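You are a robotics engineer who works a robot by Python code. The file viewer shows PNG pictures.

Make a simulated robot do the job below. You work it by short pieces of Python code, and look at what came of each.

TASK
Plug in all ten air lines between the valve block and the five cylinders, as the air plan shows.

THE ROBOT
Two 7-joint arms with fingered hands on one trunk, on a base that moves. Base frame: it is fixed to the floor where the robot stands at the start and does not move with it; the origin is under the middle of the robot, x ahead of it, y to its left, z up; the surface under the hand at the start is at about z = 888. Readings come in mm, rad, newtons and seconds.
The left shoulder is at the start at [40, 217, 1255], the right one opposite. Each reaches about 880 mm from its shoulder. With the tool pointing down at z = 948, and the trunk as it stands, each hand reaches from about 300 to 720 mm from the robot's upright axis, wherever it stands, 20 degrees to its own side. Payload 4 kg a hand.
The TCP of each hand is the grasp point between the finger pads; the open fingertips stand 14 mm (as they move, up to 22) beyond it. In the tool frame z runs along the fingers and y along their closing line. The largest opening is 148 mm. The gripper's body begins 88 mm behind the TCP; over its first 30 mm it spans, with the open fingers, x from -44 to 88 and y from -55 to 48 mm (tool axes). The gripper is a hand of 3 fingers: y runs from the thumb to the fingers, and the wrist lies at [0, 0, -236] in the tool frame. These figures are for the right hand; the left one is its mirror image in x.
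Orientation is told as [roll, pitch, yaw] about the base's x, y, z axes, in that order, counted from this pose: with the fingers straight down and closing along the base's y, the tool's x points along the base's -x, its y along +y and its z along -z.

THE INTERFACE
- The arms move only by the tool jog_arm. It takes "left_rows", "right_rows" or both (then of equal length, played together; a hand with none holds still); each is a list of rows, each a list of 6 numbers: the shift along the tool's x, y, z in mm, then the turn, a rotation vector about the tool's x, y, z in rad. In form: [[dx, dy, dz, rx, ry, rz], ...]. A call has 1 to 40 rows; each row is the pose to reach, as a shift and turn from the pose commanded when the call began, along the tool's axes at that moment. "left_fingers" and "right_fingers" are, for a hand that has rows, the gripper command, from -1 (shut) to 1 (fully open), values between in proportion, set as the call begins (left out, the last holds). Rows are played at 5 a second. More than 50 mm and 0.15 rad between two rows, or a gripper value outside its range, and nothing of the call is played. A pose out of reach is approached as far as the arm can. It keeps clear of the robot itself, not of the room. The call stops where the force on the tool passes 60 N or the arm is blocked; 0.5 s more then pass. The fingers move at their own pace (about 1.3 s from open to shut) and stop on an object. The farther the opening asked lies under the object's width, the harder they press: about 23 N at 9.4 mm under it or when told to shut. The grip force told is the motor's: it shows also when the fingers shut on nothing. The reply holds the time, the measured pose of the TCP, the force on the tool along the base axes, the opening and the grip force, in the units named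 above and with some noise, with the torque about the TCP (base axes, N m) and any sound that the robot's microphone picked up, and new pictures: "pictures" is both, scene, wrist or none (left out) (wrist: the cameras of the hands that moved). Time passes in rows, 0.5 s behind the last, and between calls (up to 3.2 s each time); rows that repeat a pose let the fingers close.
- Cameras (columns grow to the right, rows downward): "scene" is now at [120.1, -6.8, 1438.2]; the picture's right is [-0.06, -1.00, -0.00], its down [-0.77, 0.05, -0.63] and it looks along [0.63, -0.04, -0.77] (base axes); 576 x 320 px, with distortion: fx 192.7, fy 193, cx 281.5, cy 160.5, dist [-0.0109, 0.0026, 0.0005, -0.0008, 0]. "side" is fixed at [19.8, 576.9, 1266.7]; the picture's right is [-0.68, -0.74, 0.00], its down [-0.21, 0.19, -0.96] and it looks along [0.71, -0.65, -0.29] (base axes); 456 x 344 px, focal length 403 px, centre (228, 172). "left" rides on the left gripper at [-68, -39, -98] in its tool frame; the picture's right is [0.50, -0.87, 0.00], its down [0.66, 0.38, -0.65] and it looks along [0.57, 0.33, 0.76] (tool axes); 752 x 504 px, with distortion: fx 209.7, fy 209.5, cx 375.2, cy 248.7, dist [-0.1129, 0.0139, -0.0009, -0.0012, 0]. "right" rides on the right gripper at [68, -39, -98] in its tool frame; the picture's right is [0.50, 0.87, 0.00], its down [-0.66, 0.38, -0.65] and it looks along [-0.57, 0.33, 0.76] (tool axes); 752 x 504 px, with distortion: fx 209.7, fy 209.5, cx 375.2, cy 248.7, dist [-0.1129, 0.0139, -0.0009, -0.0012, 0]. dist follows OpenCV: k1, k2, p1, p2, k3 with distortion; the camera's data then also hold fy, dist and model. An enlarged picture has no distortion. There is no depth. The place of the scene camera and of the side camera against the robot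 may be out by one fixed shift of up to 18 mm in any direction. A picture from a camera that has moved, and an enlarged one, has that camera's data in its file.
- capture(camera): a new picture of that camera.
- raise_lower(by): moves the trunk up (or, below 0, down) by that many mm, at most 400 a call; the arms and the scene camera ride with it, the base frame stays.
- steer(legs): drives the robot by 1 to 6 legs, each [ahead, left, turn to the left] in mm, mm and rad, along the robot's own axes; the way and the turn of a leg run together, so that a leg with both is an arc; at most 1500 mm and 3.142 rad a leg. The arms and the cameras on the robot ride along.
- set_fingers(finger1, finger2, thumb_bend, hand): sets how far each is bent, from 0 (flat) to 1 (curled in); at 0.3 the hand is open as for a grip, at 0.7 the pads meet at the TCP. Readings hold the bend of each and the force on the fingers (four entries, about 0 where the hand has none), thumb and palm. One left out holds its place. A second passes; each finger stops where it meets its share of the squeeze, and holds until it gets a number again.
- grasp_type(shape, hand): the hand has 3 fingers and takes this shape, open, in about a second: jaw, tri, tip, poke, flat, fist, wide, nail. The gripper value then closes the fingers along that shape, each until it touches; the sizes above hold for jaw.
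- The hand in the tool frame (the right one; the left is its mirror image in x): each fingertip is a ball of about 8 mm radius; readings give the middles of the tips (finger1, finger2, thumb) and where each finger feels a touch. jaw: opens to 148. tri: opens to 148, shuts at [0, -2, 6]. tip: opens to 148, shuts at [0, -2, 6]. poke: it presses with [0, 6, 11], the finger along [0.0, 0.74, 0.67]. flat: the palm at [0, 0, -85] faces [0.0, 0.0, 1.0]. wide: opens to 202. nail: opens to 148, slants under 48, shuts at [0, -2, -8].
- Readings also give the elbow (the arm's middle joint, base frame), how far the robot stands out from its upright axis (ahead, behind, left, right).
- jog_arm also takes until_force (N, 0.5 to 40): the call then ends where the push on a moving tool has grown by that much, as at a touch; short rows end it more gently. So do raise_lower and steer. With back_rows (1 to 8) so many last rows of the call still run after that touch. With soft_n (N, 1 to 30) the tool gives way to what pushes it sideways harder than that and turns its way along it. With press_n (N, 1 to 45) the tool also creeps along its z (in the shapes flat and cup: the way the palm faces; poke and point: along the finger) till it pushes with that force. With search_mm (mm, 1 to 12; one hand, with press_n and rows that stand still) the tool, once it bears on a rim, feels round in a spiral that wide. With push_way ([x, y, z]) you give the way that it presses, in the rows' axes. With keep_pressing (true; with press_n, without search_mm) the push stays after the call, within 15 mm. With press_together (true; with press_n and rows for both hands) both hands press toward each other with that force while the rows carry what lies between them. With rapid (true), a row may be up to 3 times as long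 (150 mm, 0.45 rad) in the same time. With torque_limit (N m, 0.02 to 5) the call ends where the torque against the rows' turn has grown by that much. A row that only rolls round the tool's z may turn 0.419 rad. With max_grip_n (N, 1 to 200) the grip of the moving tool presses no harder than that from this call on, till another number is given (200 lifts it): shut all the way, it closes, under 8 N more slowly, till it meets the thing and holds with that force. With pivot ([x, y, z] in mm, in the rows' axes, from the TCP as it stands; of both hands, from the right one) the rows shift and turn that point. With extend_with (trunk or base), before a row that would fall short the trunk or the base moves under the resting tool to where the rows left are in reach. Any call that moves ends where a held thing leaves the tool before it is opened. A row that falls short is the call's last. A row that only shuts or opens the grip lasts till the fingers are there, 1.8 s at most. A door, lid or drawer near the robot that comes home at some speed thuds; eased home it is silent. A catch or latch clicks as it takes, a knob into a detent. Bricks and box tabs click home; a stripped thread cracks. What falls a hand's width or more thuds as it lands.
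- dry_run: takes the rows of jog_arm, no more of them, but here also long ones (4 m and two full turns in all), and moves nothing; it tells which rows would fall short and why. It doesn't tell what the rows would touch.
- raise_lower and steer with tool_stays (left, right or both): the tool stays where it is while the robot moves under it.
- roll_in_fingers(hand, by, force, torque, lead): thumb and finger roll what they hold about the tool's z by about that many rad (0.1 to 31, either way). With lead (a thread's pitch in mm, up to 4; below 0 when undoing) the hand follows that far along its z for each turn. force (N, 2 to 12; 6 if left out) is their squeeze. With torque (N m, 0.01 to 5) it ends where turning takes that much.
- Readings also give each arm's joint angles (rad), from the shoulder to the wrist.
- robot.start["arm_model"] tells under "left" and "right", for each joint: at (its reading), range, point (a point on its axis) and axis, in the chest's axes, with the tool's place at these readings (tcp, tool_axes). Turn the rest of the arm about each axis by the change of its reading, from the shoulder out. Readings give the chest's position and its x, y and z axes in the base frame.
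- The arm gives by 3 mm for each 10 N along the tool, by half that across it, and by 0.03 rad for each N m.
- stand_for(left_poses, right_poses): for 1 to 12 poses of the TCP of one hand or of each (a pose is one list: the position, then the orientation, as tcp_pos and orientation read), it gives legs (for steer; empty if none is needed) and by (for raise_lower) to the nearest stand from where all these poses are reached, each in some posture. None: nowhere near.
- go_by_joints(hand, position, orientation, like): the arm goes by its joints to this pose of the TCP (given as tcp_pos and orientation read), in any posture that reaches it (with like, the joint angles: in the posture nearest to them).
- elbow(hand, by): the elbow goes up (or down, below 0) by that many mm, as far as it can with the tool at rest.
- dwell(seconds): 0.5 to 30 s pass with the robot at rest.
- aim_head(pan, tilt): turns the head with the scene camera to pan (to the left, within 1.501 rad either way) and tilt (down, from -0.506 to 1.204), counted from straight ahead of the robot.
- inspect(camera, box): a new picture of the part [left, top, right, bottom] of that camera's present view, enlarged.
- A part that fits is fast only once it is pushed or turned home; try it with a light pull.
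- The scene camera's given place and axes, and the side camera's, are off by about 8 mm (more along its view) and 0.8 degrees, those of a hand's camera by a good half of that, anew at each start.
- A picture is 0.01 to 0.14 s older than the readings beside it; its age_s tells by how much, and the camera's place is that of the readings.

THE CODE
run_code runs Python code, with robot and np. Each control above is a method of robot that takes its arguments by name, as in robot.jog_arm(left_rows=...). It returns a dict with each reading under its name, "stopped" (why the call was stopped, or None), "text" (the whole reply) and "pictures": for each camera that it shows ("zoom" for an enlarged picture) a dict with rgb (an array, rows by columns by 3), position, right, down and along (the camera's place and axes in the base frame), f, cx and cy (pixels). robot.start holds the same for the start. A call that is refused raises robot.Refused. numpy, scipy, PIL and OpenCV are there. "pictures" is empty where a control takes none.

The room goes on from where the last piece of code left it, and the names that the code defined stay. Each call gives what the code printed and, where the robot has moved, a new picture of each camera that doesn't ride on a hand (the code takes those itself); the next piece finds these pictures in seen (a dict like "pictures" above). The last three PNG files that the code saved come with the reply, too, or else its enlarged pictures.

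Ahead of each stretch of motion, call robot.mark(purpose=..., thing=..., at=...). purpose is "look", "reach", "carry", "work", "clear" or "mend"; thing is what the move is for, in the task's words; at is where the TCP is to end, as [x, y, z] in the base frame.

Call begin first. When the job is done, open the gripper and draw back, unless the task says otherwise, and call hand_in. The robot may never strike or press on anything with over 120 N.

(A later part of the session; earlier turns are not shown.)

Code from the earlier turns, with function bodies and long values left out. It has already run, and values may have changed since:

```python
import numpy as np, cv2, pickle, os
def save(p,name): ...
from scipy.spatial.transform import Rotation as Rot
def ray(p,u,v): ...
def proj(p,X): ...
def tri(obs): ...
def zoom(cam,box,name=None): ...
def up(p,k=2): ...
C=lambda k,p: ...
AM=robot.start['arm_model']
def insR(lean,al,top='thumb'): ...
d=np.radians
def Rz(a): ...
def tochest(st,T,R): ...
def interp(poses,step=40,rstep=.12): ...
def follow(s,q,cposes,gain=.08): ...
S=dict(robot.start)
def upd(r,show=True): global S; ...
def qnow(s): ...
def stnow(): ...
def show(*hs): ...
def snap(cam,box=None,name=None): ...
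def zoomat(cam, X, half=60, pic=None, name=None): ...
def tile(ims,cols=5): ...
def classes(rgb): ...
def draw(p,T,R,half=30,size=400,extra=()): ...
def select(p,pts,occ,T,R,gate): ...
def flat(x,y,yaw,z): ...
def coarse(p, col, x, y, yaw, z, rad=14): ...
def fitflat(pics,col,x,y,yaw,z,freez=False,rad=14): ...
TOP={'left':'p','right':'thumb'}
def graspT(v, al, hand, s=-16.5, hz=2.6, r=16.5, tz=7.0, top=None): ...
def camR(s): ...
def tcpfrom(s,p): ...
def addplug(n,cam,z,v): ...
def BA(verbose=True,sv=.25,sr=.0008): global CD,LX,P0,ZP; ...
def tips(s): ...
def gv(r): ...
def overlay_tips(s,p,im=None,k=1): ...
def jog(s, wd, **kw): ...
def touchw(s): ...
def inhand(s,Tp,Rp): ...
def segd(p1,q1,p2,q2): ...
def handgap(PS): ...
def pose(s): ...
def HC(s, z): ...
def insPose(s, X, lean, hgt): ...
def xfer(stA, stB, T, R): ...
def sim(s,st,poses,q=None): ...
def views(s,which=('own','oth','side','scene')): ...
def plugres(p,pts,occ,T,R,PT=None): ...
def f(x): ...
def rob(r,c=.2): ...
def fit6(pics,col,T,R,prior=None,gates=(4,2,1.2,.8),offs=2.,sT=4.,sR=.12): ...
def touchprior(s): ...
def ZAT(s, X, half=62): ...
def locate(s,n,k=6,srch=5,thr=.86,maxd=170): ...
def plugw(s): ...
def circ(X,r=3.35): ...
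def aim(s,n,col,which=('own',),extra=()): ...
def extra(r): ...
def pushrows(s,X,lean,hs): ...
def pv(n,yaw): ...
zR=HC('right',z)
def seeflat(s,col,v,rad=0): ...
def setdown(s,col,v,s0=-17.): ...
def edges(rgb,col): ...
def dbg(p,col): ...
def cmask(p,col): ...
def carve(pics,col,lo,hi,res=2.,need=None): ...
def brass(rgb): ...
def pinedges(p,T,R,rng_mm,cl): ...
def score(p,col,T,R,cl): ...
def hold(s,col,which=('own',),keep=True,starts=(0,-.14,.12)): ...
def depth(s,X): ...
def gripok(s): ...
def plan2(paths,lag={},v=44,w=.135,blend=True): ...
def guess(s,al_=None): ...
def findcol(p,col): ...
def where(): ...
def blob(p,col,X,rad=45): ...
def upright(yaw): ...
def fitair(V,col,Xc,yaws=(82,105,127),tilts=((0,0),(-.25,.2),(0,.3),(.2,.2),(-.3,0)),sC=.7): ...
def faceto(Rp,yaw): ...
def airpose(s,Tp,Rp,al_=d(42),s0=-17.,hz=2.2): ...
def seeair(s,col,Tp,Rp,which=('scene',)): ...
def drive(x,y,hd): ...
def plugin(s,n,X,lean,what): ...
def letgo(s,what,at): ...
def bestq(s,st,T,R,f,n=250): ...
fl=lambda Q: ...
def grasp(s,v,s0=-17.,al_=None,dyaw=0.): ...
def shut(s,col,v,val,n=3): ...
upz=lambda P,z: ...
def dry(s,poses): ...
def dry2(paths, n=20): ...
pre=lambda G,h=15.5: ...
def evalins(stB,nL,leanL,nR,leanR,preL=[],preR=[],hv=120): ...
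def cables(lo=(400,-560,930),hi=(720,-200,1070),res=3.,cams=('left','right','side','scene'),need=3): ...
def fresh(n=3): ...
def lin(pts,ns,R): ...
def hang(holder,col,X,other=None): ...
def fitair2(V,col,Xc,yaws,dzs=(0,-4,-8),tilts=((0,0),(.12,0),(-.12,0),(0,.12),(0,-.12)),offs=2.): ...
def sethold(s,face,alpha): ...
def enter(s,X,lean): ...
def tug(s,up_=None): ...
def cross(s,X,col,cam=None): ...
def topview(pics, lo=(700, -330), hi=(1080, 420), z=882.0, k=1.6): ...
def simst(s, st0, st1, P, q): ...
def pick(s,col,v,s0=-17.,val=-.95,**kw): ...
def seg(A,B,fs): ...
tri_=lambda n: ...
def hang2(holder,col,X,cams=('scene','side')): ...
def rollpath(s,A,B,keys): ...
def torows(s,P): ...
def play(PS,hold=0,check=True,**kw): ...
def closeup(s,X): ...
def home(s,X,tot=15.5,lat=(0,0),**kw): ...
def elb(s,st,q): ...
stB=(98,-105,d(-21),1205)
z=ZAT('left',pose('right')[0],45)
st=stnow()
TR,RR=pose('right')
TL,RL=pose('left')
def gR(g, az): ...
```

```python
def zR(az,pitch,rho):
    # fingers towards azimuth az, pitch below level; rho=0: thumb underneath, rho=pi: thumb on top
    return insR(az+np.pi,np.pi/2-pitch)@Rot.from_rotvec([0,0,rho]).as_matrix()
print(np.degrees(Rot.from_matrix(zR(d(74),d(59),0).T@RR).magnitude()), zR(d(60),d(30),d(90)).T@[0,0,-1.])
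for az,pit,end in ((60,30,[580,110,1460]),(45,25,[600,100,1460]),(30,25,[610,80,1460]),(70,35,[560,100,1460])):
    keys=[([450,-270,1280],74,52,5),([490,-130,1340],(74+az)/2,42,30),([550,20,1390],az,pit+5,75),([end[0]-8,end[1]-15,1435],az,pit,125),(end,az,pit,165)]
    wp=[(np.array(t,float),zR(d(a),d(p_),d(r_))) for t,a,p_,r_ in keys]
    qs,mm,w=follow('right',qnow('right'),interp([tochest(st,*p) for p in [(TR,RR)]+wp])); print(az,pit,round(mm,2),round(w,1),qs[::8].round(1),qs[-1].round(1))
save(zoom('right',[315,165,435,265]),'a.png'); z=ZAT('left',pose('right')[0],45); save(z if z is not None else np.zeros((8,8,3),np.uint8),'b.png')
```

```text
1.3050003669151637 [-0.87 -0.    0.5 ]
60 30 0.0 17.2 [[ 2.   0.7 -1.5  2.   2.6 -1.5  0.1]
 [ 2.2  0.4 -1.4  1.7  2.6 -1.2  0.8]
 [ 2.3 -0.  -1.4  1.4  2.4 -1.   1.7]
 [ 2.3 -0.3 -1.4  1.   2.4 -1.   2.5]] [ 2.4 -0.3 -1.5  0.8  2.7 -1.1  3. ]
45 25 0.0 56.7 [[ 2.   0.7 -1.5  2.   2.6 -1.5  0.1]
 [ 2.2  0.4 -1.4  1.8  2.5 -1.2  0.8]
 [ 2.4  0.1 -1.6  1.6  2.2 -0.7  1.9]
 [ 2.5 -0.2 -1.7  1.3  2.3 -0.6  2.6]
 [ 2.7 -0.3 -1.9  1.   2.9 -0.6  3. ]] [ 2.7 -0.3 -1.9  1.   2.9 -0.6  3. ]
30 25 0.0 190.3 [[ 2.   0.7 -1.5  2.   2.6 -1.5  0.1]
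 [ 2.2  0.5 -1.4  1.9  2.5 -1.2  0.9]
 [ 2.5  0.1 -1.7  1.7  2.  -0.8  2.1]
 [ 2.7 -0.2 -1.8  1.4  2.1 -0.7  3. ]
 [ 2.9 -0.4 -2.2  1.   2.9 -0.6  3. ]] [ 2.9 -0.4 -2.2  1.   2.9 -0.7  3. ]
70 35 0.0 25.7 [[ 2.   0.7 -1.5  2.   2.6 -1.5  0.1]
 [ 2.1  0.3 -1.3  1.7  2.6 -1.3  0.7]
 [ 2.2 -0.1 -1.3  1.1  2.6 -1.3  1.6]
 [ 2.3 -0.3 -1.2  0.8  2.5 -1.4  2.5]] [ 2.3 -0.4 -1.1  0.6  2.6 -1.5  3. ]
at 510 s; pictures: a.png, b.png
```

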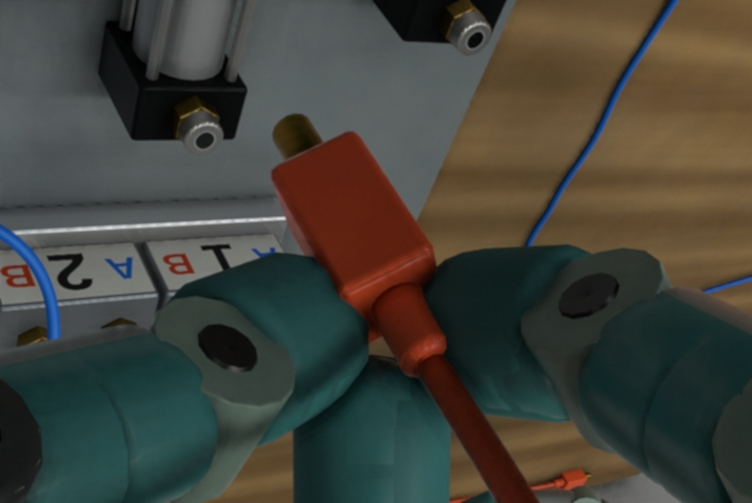

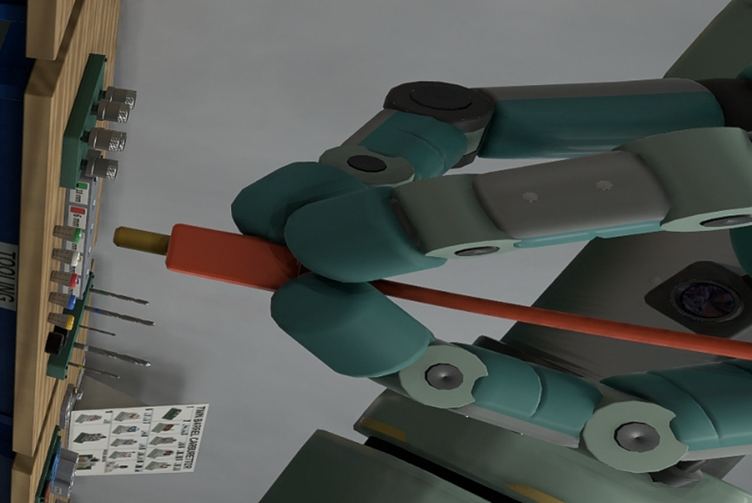

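```python
keys=[([440,-285,1290],74,52,3),([480,-140,1345],67,42,25),([545,10,1400],60,35,65),([565,60,1440],60,30,110),([570,70,1460],60,30,142)]
wp=[(np.array(t,float),zR(d(a),d(p_),d(r_))) for t,a,p_,r_ in keys]
print(sim('right',st,[(TR,RR)]+wp))
standL=(np.array([610,195,1085.]),insR(d(70),d(44)))
pl_=rollpath('left',(TL,RL),standL,((.3,.3,[0,0,10]),(.65,.65,[0,0,10])))
PS=plan2({'right':wp,'left':pl_},v=38,w=.14); print(len(PS['left']),handgap(PS))
robot.mark(purpose='mend',thing='orange air line caught on the right hand',at=[570,70,1460])
if handgap(PS).min()>170:
    r=play(PS,left_fingers=gv(22)); show(); save(up(snap('scene')),'a.png'); save(snap('right'),'b.png'); save(snap('left'),'c.png')
```

```text
(array([ 2.35, -0.21, -1.36,  0.98,  2.53, -1.08,  2.76]), np.float64(0.03), np.float64(0.0))
roll 2.90 0.68 0.0 [ 1.3  1.5 -1.1  1.4 -1.6  2.2  0.9]
roll 3.38 0.0 717.9 [ 1.2  1.5 -1.   1.4 -1.6  2.2 -3. ]
25 [396. 408. 425. 443. 437. 420. 403. 386. 369. 355. 341. 328. 315. 304. 302. 306. 311. 316. 322. 329. 339. 348. 353. 354. 355.]
left T [ 608.7  193.3 1086.9] F [-0.6, 0.1, 0.0] tq [0.02, 0.01, -0.02] w 28.4 gf 0.0 q [ 1.3   1.5  -1.08  1.47 -1.59  2.16  0.95]
   tips [[-18.9, 11.0, 5.2], [18.8, 10.8, 5.7], [0.3, -21.8, 6.3]] ff [0.0, 0.1, 0.0, 0.0, 0.0, 0.0] bend [0.62, 0.62, 0.62] []
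right T [ 568.3   68.3 1460.3] F [0.4, 0.8, -1.0] tq [0.03, 0.0, -0.01] w 9.4 gf 9.2 q [ 2.42 -0.17 -1.47  1.03  2.65 -0.99  2.7 ]
   tips [[10.1, 9.8, 4.1], [-3.9, 4.2, 1.8], [0.2, -7.8, 4.8]] ff [8.2, 0.0, 0.0, 0.0, 8.8, 0.0] bend [0.67, 0.72, 0.69] [('right_touch', [[11.5, 5.4, 9.3], None, [1.6, -4.6, 6.0]])]
t 516.0 base [98.3, -104.4, -0.365] 1200.8
at 517 s; pictures: scene, side, a.png, b.png, c.png
```

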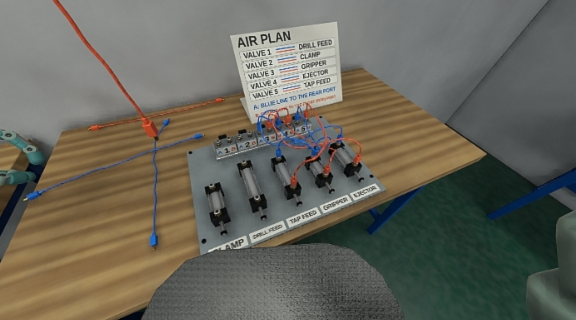

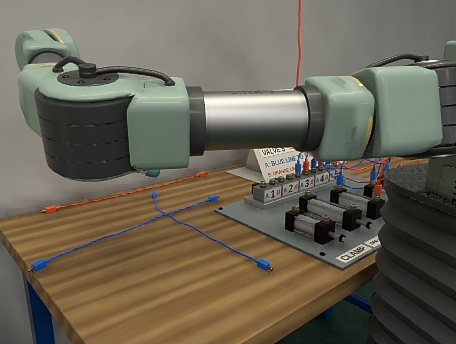

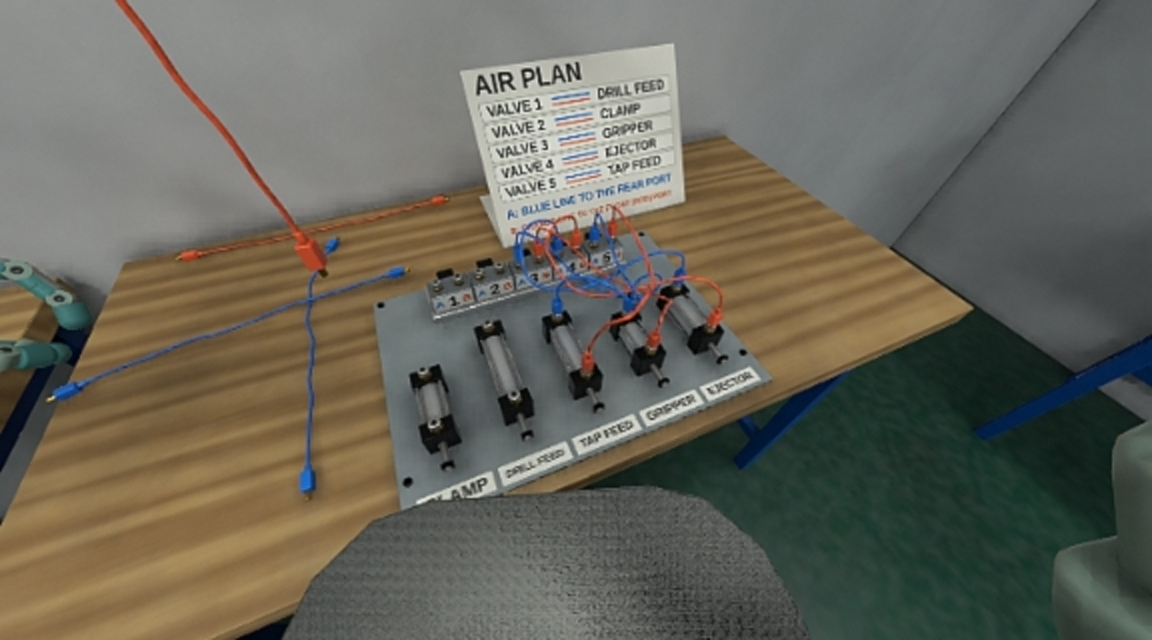

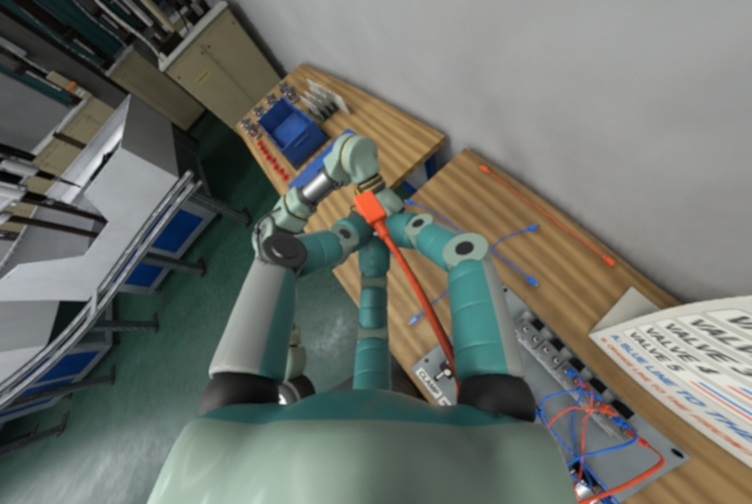

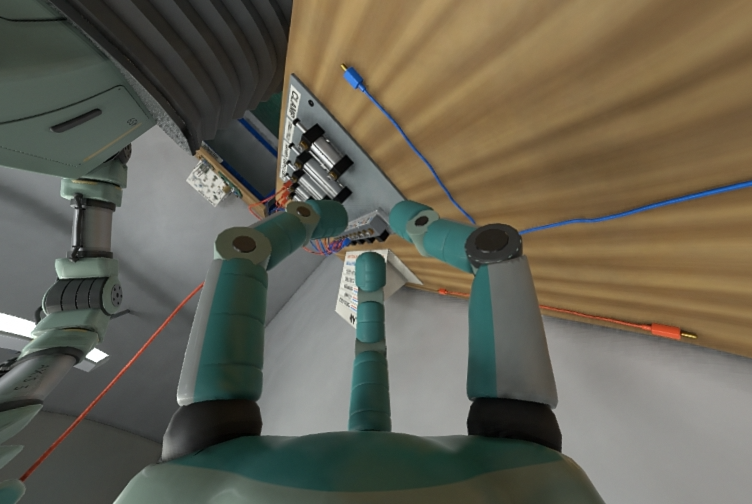

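```python
T,R=pose('right'); print(R.round(2)); print([ (k,S[k]) for k in S if 'head' in k or 'pan' in k or 'tilt' in k])
save(zoom('left',[0,380,185,504]),'a.png')
```

```text
[[ 0.84  0.34  0.43]
 [-0.12 -0.65  0.75]
 [ 0.53 -0.68 -0.5 ]]
[('robot x, y, heading', [98.3, -104.4, -0.365]), ('head pan, tilt', [-0.065, 0.88])]
at 518 s; pictures: a.png
```

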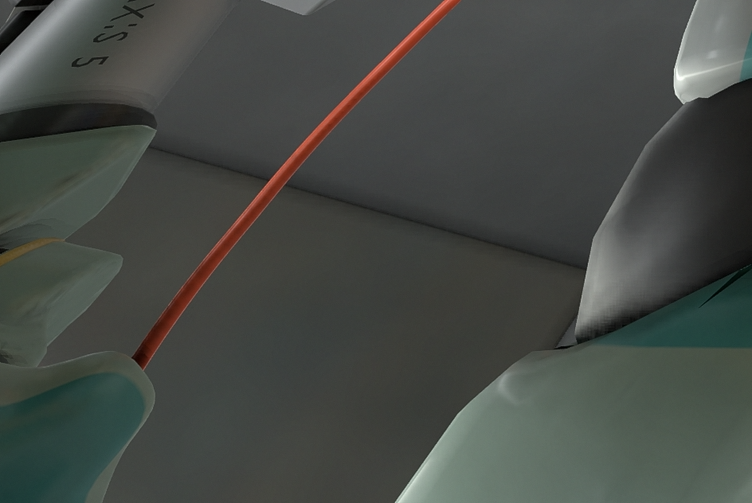

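```python
robot.mark(purpose='look',thing='orange air line caught on the right hand',at=[float(x) for x in pose('right')[0]])
r=upd(robot.aim_head(pan=.7,tilt=.05))
T,R=pose('right'); ph=C('scene',zoomat('scene',T-R[:,2]*80,75)); save(ph,'a.png'); save(up(snap('scene')),'b.png')
```

```text
at 519 s; pictures: scene, side, a.png, b.png
```

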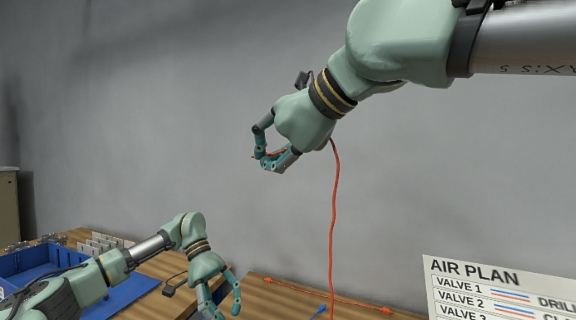

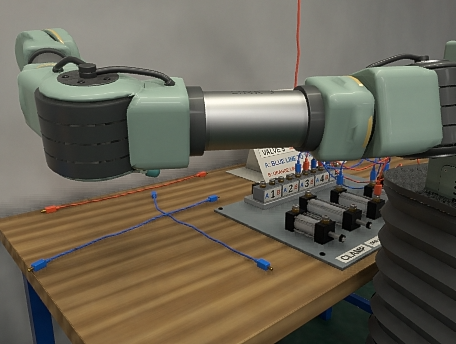

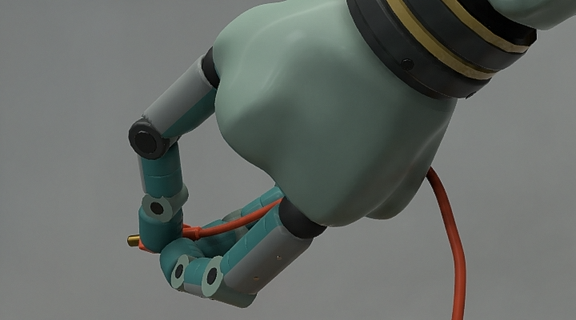

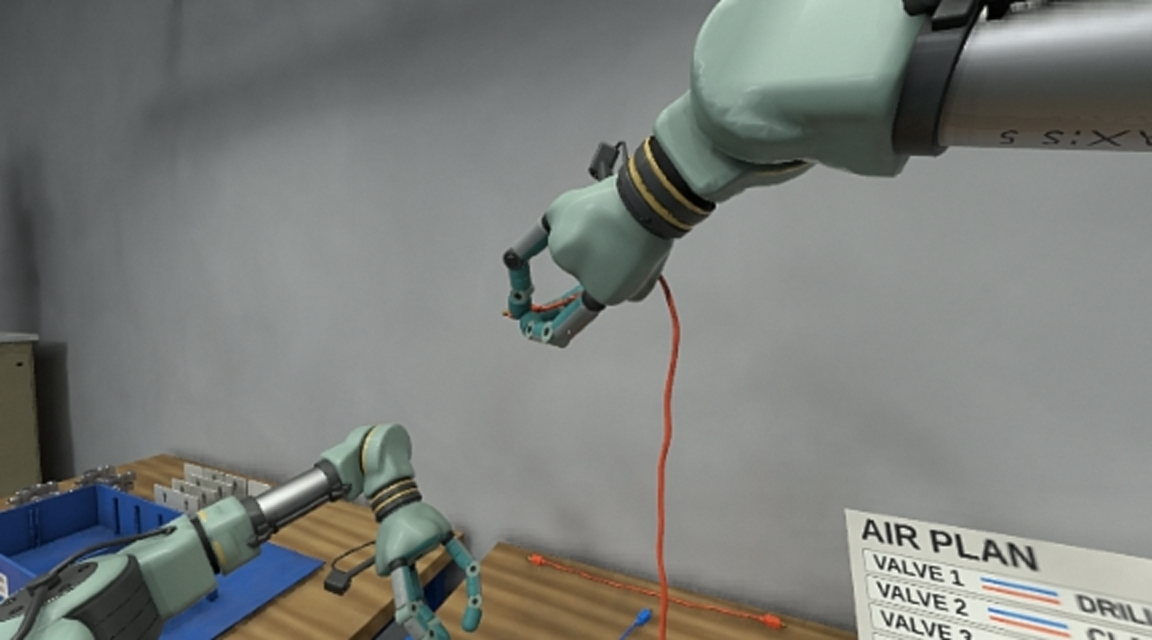

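```python
T,R=pose('right'); pl=HC('left',zoom('left',[0,380,185,504]))
g=carve([ph,pl],'o',T+[-140,-200,-160],T+[40,0,100],res=2,need=2); L_=(g-T)@R
for z0 in range(int(T[2]+100),int(T[2]-160),-20):
    k=abs(g[:,2]-z0)<3
    if k.any(): print(z0,g[k].mean(0).round(),'tool',L_[k].mean(0).round(),k.sum())
X,res=tri([(ph,430,168),(pl,140,365)]); print('exit',R.T@(X-T),res)
ph2=C('scene',zoomat('scene',T-R[:,2]*110+R[:,1]*30,48)); 
im=ph2['rgb'].copy()
for Pt,cc in (([15,32,-90],(255,255,0)),([0,38,-130],(0,255,255)),([0,48,-136],(255,0,255)),([0,48,-88],(255,0,255)),([0,0,-136],(255,255,255))):
    u=proj(ph2,T+R@np.array(Pt,float))[0]; cv2.circle(im,tuple(np.round(u).astype(int)),4,cc,1)
save(im,'a.png'); show('right')
```

```text
1480 [ 533.  -53. 1480.] tool [  -4.   52. -115.] 27
1460 [ 526.  -59. 1460.] tool [ -20.   67. -113.] 29
1440 [ 523.  -58. 1442.] tool [ -33.   78. -105.] 8
exit [   4.48   42.86 -118.64] [4.7120636808086145, 4.712063680808608]
right T [ 568.5   68.  1460. ] F [0.2, -0.1, 0.4] tq [0.01, -0.07, -0.05] w 9.4 gf 8.9 q [ 2.42 -0.17 -1.47  1.03  2.65 -0.99  2.7 ]
   tips [[10.1, 9.8, 4.1], [-3.9, 4.2, 1.8], [0.2, -7.8, 4.8]] ff [8.3, 0.0, 0.0, 0.0, 8.8, 0.0] bend [0.67, 0.72, 0.69] [('right_touch', [[11.2, 5.2, 9.1], None, [1.5, -4.4, 6.5]])]
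t 519.1 base [98.3, -104.4, -0.365] 1200.8
at 519 s; pictures: a.png
```

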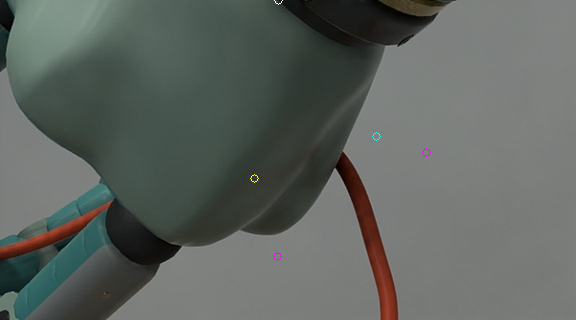

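```python
robot.mark(purpose='look',thing='hanging plug of the orange air line',at=[float(x) for x in pose('right')[0]])
r=upd(robot.aim_head(pan=.55,tilt=.3))
ps=C('scene',snap('scene')); u=blob(ps,'o',[522,-55,1150],70); o,dd=ray(ps,*u); t=((np.array([524,-57])-o[:2])@dd[:2])/(dd[:2]@dd[:2]); Xh=o+dd*t; print(u,Xh)
a=C('scene',zoomat('scene',Xh,48))
sc_,Tp,Rp,ims=fitair2([a],'o',Xh,(0,22,45,67),dzs=(0,-3),offs=3.)
Rp=faceto(Rp,d(55)); print(np.degrees(np.arctan2(Rp[1,2],Rp[0,2]))); save(tile(ims,1),'a.png'); save(up(ps),'b.png')
```

```text
(np.int64(287), np.int64(263)) [ 523.14  -51.2  1170.63]
20.7 [ 523.96  -51.76 1155.54] [-0.07  0.04 -1.  ] u yaw -16 []
21.5 [ 524.18  -51.73 1155.31] [-0.07  0.04 -1.  ] u yaw 74 []
21.7 [ 524.2   -51.73 1155.29] [-0.07  0.04 -1.  ] u yaw 74 []
73.94280128339601
at 520 s; pictures: scene, side, a.png, b.png
```

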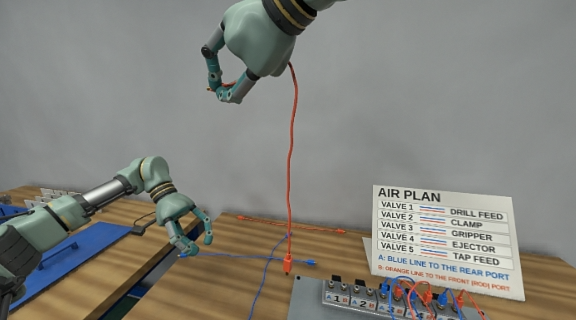

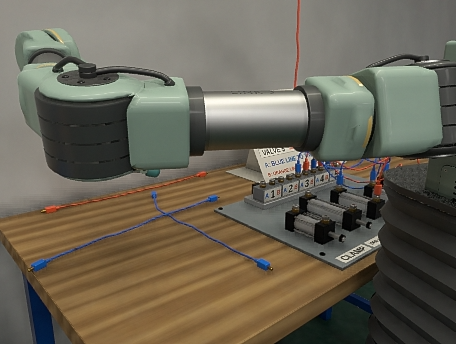

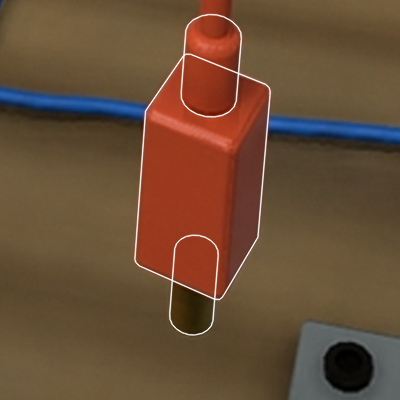

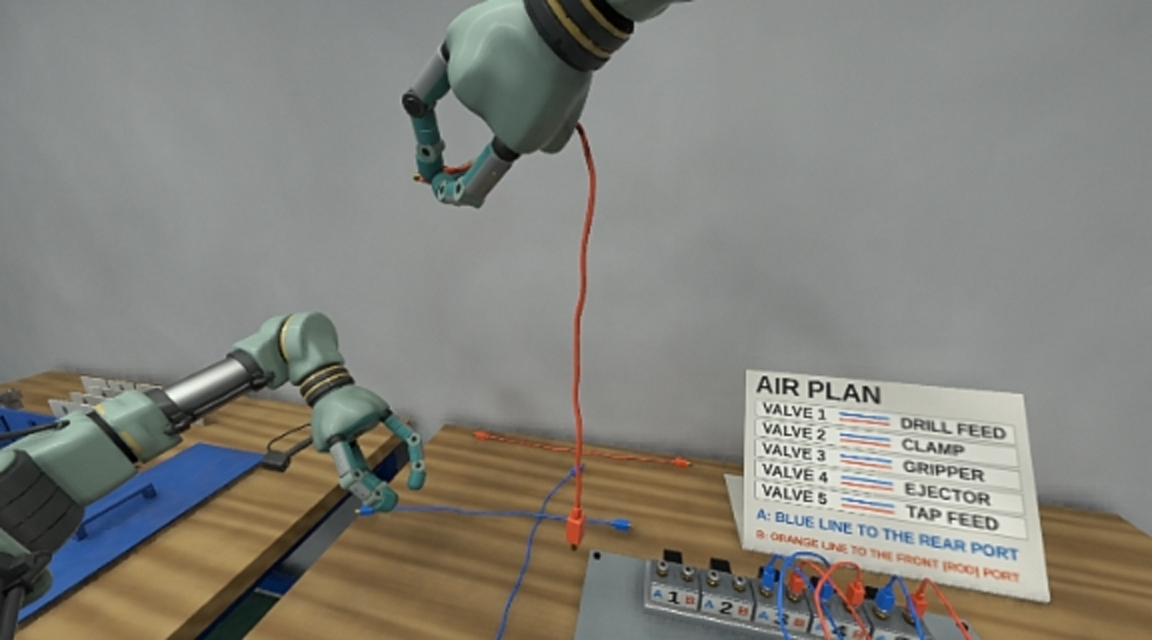

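```python
show()
from PIL import Image
for c in ['scene','side','left','right']:
    p=robot.capture(camera=c)['pictures'][c]
    globals()['p_'+c]=p
Image.fromarray(p_scene['rgb']).resize((1152,640),Image.LANCZOS).save('a.png')
Image.fromarray(p_side['rgb']).resize((912,688),Image.LANCZOS).save('b.png')
Image.fromarray(np.vstack([p_left['rgb'],p_right['rgb']])).save('c.png')
```

```text
left T [ 608.7  193.3 1086.8] F [-0.1, 0.6, 0.6] tq [0.01, 0.02, -0.02] w 28.4 gf 0.0 q [ 1.3   1.5  -1.08  1.47 -1.59  2.16  0.95]
   tips [[-18.9, 11.0, 5.2], [18.8, 10.8, 5.7], [0.3, -21.8, 6.3]] ff [0.1, 0.0, 0.0, 0.0, 0.0, 0.0] bend [0.62, 0.62, 0.62] []
right T [ 568.4   68.2 1460. ] F [-0.9, 0.2, -1.0] tq [-0.02, 0.01, 0.02] w 9.4 gf 8.9 q [ 2.42 -0.17 -1.47  1.03  2.65 -0.99  2.7 ]
   tips [[10.1, 9.8, 4.1], [-3.9, 4.2, 1.8], [0.2, -7.8, 4.8]] ff [8.2, 0.1, 0.0, 0.0, 8.8, 0.0] bend [0.67, 0.72, 0.69] [('right_touch', [[11.9, 6.1, 10.0], None, [2.1, -4.4, 5.8]])]
t 520.2 base [98.3, -104.4, -0.365] 1200.8
at 520 s; pictures: a.png, b.png, c.png
```

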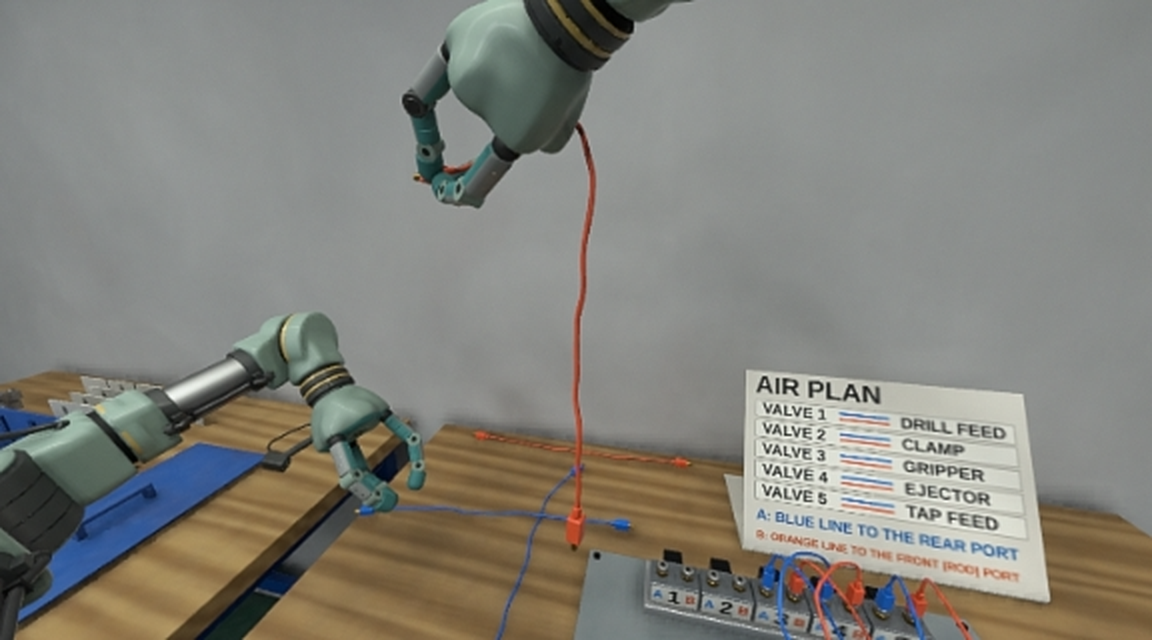

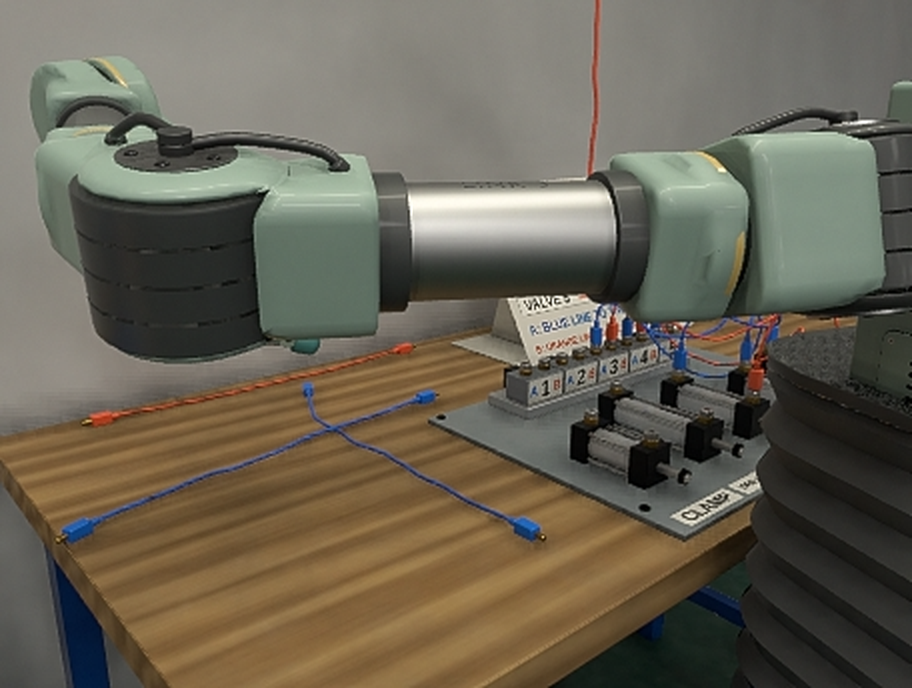

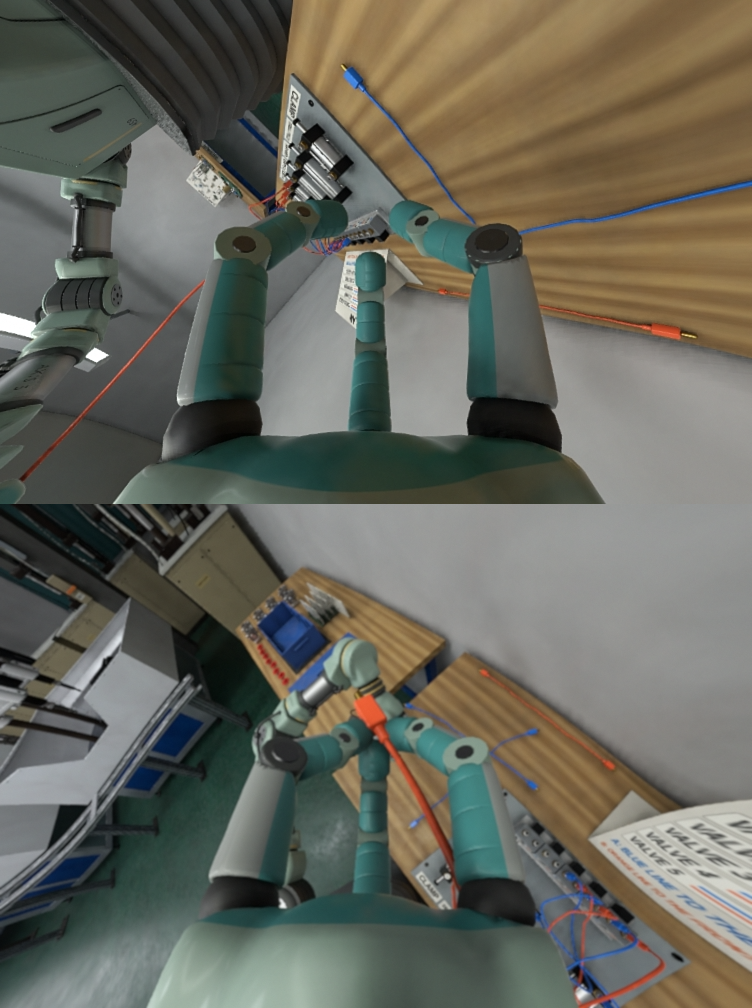

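```python
TR,RR=pose('right'); Wt=np.array([4,43,-118.]); W=TR+RR@Wt; print('W',W,'down in tool',RR.T@[0,0,-1])
print(Tp,Rp[:,0],np.degrees(np.arctan2(Rp[1,2],Rp[0,2])))
print(AM['right']['lo'],AM['right']['hi'])
for az in (60,45,30):
  for pit in (30,15,5,-5):
    Rn=zR(d(az),d(pit),d(142)); Tn=W-Rn@Wt
    q,m,w=sim('right',stnow(),[pose('right'),(Tn,Rn)])
    Rp2=Rz(d(az-60))@Rp
    G=airpose('left',Tp,Rp2,al_=d(44))
    q2,m2,w2=sim('left',stnow(),[pose('left'),G])
    print(az,pit,Tn.round(),m,w,q.round(1),'gap',handgap({'left':[G],'right':[(Tn,Rn)]}),'left',m2,w2,'elb',elb('right',stnow(),q))
Image.fromarray(zoomat('scene',W,110)['pictures']['zoom']['rgb'] if isinstance(zoomat('scene',W,110),dict) and 'pictures' in zoomat('scene',W,110) else p_scene['rgb']).save('a.png')
```

```text
W [ 535.96  -49.39 1492.42] down in tool [-0.53  0.68  0.5 ]
[ 523.96  -51.76 1155.54] [-0.07  0.04 -1.  ] 73.94280128339601
[-1.15 -0.4  -2.57  0.03 -2.86 -2.86 -3.  ] [2.97 2.57 2.57 2.51 2.86 2.86 3.  ]
60 30 [ 569.   68. 1461.] 0.2 0.0 [ 2.4 -0.2 -1.4  1.   2.6 -1.   2.7] gap [119.] left 0.5 0.0 elb [ 314. -311. 1462.]
60 15 [ 571.   71. 1492.] 0.24 0.0 [ 2.4 -0.1 -1.5  1.2  2.4 -0.6  2.7] gap [146.] left 0.5 0.0 elb [ 314. -347. 1460.]
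60 5 [ 570.   70. 1513.] 0.25 0.0 [ 2.4 -0.1 -1.5  1.3  2.3 -0.3  2.7] gap [167.] left 0.5 0.0 elb [ 308. -362. 1465.]
60 -5 [ 568.   65. 1534.] 0.25 0.0 [ 2.4 -0.  -1.7  1.4  2.3  0.   2.6] gap [188.] left 0.5 0.0 elb [ 294. -367. 1477.]
45 30 [ 598.   55. 1461.] 0.03 0.0 [ 2.5 -0.2 -1.6  1.   2.5 -0.9  3. ] gap [118.] left 0.65 0.0 elb [ 290. -294. 1482.]
45 15 [ 601.   58. 1492.] 0.01 0.0 [ 2.6 -0.1 -1.8  1.2  2.3 -0.4  3. ] gap [145.] left 0.65 0.0 elb [ 264. -314. 1503.]
45 5 [ 600.   57. 1513.] 0.04 0.0 [ 2.7 -0.1 -2.   1.3  2.3 -0.   3. ] gap [166.] left 0.65 0.0 elb [ 232. -302. 1522.]
45 -5 [ 596.   53. 1534.] 0.11 0.0 [ 2.8 -0.2 -2.1  1.4  2.5  0.3  2.8] gap [187.] left 0.65 0.0 elb [ 210. -285. 1532.]
30 30 [ 623.   35. 1461.] 0.0 20.0 [ 2.7 -0.3 -2.   1.   2.8 -0.8  3. ] gap [117.] left 0.63 0.0 elb [ 247. -248. 1506.]
30 15 [ 627.   37. 1492.] 0.0 7.9 [ 2.9 -0.3 -2.2  1.2  2.7 -0.3  3. ] gap [145.] left 0.63 0.0 elb [ 206. -242. 1526.]
30 5 [ 625.   36. 1513.] 0.0 2.6 [ 3.  -0.3 -2.3  1.3  2.7  0.   3. ] gap [166.] left 0.63 0.0 elb [ 180. -221. 1532.]
30 -5 [ 621.   34. 1534.] 0.0 54.1 [ 3.  -0.4 -2.4  1.4  2.8  0.3  2.8] gap [187.] left 0.63 0.0 elb [ 183. -207. 1526.]
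at 520 s; pictures: a.png
```

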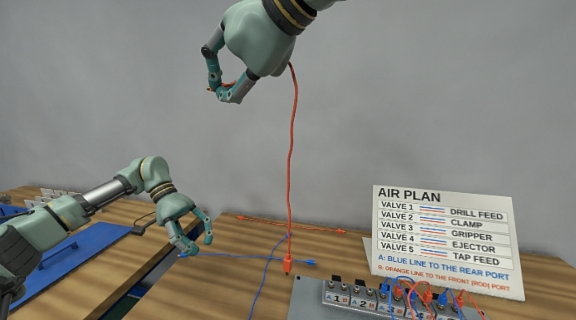

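```python
Rn=zR(d(62),d(4),d(142)); Tn=W-Rn@Wt
G=airpose('left',Tp,Rp,al_=d(44)); Gp=(G[0]+np.array([np.cos(d(74)),np.sin(d(74)),0])*85+[0,0,5],G[1])
PS=plan2({'left':[Gp],'right':[(Tn,Rn)]},v=36,w=.08)
print(handgap(PS),len(PS['left']))
robot.mark(purpose='mend',thing='orange air line, hanging plug',at=[float(x) for x in Gp[0]])
r=play(PS,hold=4); show()
p=C('scene',snap('scene')); pl=HC('left',snap('left'))
Image.fromarray(p['rgb']).resize((1152,640),Image.LANCZOS).save('a.png'); save(np.vstack([pl['rgb'],snap('right')['rgb']]),'b.png')
```

```text
[343. 321. 292. 264. 235. 213. 205. 207.] 8
left T [ 550.6   41.3 1176.2] F [0.0, 0.7, -0.4] tq [0.01, -0.01, 0.02] w 28.4 gf 0.0 q [ 1.46  1.32 -0.92  1.89 -1.45  1.95  1.83]
   tips [[-18.9, 11.0, 5.2], [18.8, 10.8, 5.7], [0.3, -21.8, 6.3]] ff [0.0, 0.0, 0.0, 0.0, 0.0, 0.0] bend [0.62, 0.62, 0.62] []
right T [ 567.4   71.2 1515.9] F [-0.5, 0.1, -0.5] tq [0.01, -0.01, -0.01] w 9.4 gf 8.8 q [ 2.37 -0.04 -1.51  1.35  2.31 -0.27  2.66]
   tips [[10.1, 9.8, 4.1], [-3.9, 4.2, 1.8], [0.2, -7.8, 4.8]] ff [8.0, 0.0, 0.0, 0.0, 9.0, 0.1] bend [0.67, 0.72, 0.69] [('right_touch', [[11.1, 5.2, 9.5], None, [2.1, -4.3, 6.1]])]
t 522.7 base [98.3, -104.4, -0.365] 1202.6
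at 523 s; pictures: scene, side, a.png, b.png
```

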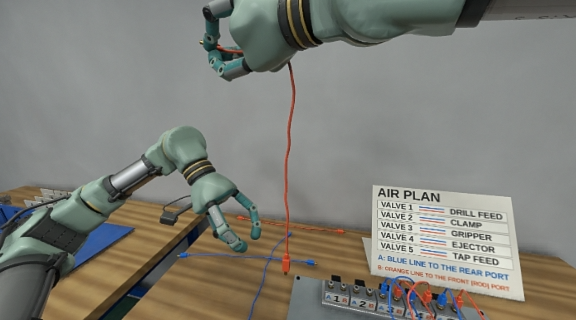

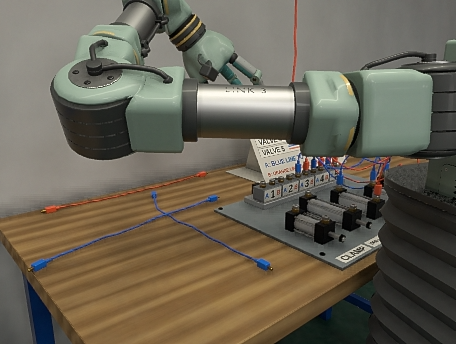

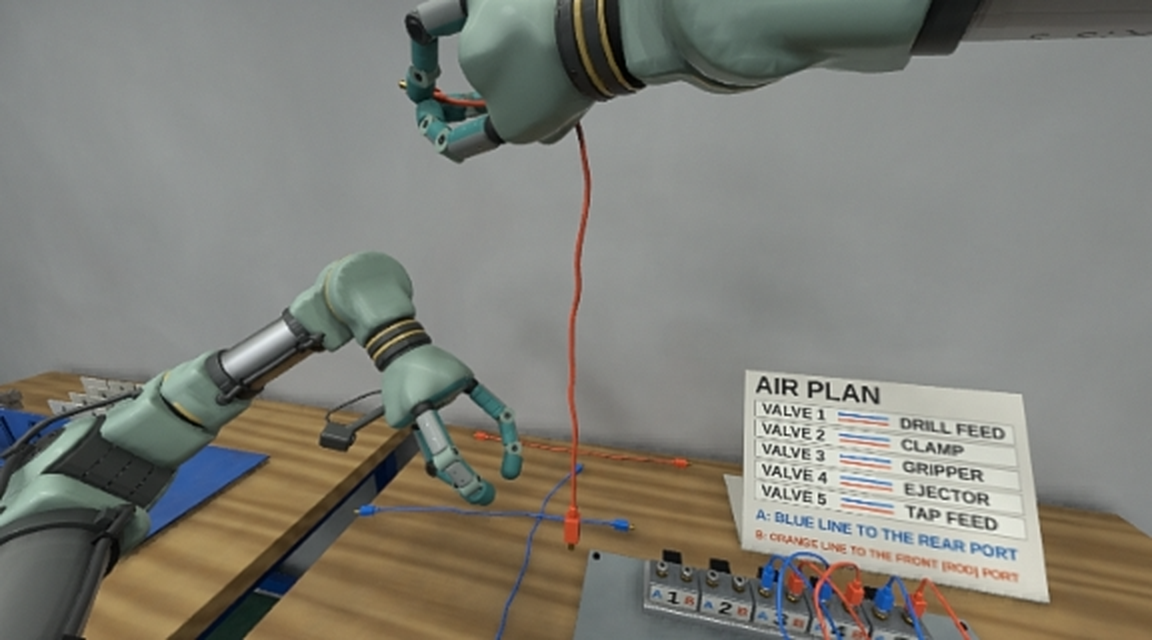

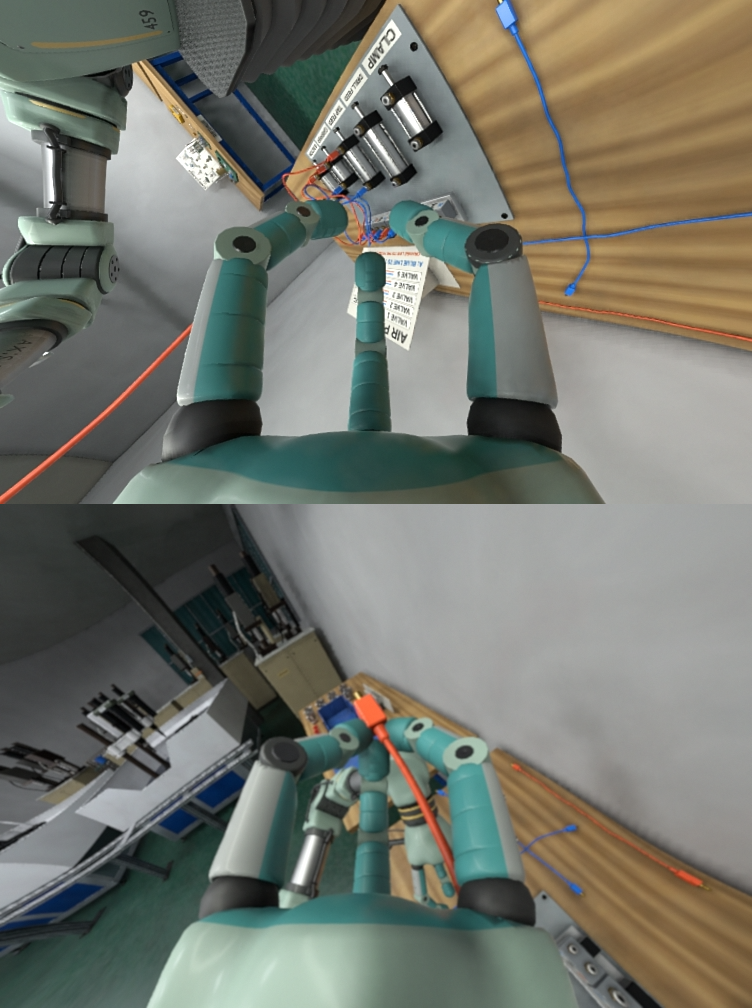

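```python
print(TOP)
pz=C('scene',zoomat('scene',Tp-12*Rp[:,0],48)); 
Tq,Rq,ims,of=fitair2([pz],'o',Tp-12*Rp[:,0]+[0,2,4],(60,75,90,105,120,135),dzs=(0,),tilts=((0,0),))
pl=HC('left',snap('left')); ps=C('side',snap('side'))
# cable line check
im=pl['rgb'].copy()
for z_ in range(20,200,15):
    for u in proj(pl,Tq+[0,0,z_]): cv2.circle(im,(int(u[0]),int(u[1])),2,(0,255,0),-1)
im2=ps['rgb'].copy()
for z_ in range(20,200,15):
    for u in proj(ps,Tq+[0,0,z_]): cv2.circle(im2,(int(u[0]),int(u[1])),1,(0,255,0),-1)
save(im,'a.png'); Image.fromarray(im2).resize((912,688),Image.LANCZOS).save('b.png'); save(tile(ims,len(ims)),'c.png')
```

```text
{'left': 'thumb', 'right': 'thumb'}
8.6 [ 525.97  -49.4  1154.24] [-0.1   0.02 -1.  ] u yaw 93 []
9.6 [ 526.12  -49.38 1154.08] [-0.1   0.02 -1.  ] u yaw 93 []
9.8 [ 526.27  -49.37 1153.92] [-0.1   0.02 -0.99] u yaw 93 []
Traceback (most recent call last):
  File "code231", line 12, in <module>
    save(im,'a.png'); Image.fromarray(im2).resize((912,688),Image.LANCZOS).save('b.png'); save(tile(ims,len(ims)),'c.png')
                                                                                          ~~~~^^^^^^^^^^^^^^^^^^^^^^^^^^^^
  File "code1", line 6, in save
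    Image.fromarray(p['rgb'] if isinstance(p,dict) else p).save(name)
    ~~~~~~~~~~~~~~~~~~~~~~~~~~~~~~~~~~~~~~~~~~~~~~~~~~~~~~~~~~~^^^^^^
OSError: cannot write mode F as PNG
at 523 s; pictures: a.png, b.png
```

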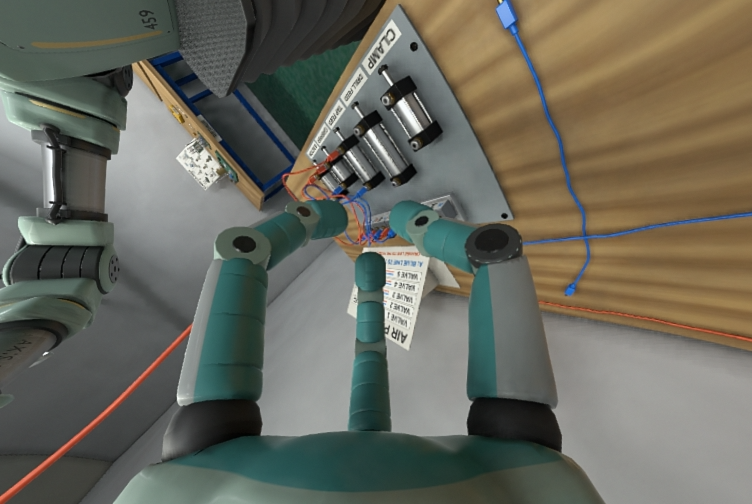

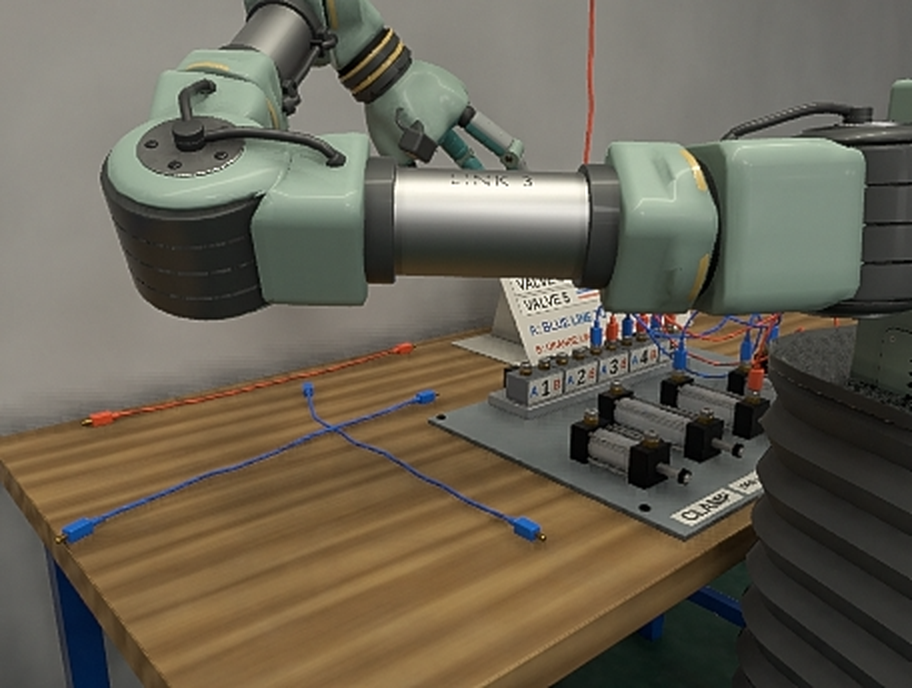

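```python
_,Tq,Rq,ims=fitair2([pz],'o',Tp-12*Rp[:,0]+[0,2,4],(60,75,90,105,120,135),dzs=(0,),tilts=((0,0),))
im=pl['rgb'].copy(); im2=ps['rgb'].copy()
for z_ in range(20,200,15):
    for u in proj(pl,Tq-Rq[:,0]*min(z_,50)+[0,0,max(0,z_-50)]): cv2.circle(im,(int(u[0]),int(u[1])),2,(0,255,0),-1)
    for u in proj(ps,Tq-Rq[:,0]*min(z_,50)+[0,0,max(0,z_-50)]): cv2.circle(im2,(int(u[0]),int(u[1])),1,(0,255,0),-1)
save(im,'a.png'); Image.fromarray(im2).resize((912,688),Image.LANCZOS).save('b.png'); save(np.hstack([ims[0]]),'c.png')
```

```text
8.6 [ 525.97  -49.4  1154.24] [-0.1   0.02 -1.  ] u yaw 93 []
9.6 [ 526.12  -49.38 1154.08] [-0.1   0.02 -1.  ] u yaw 93 []
9.8 [ 526.27  -49.37 1153.92] [-0.1   0.02 -0.99] u yaw 93 []
at 523 s; pictures: a.png, b.png, c.png
```

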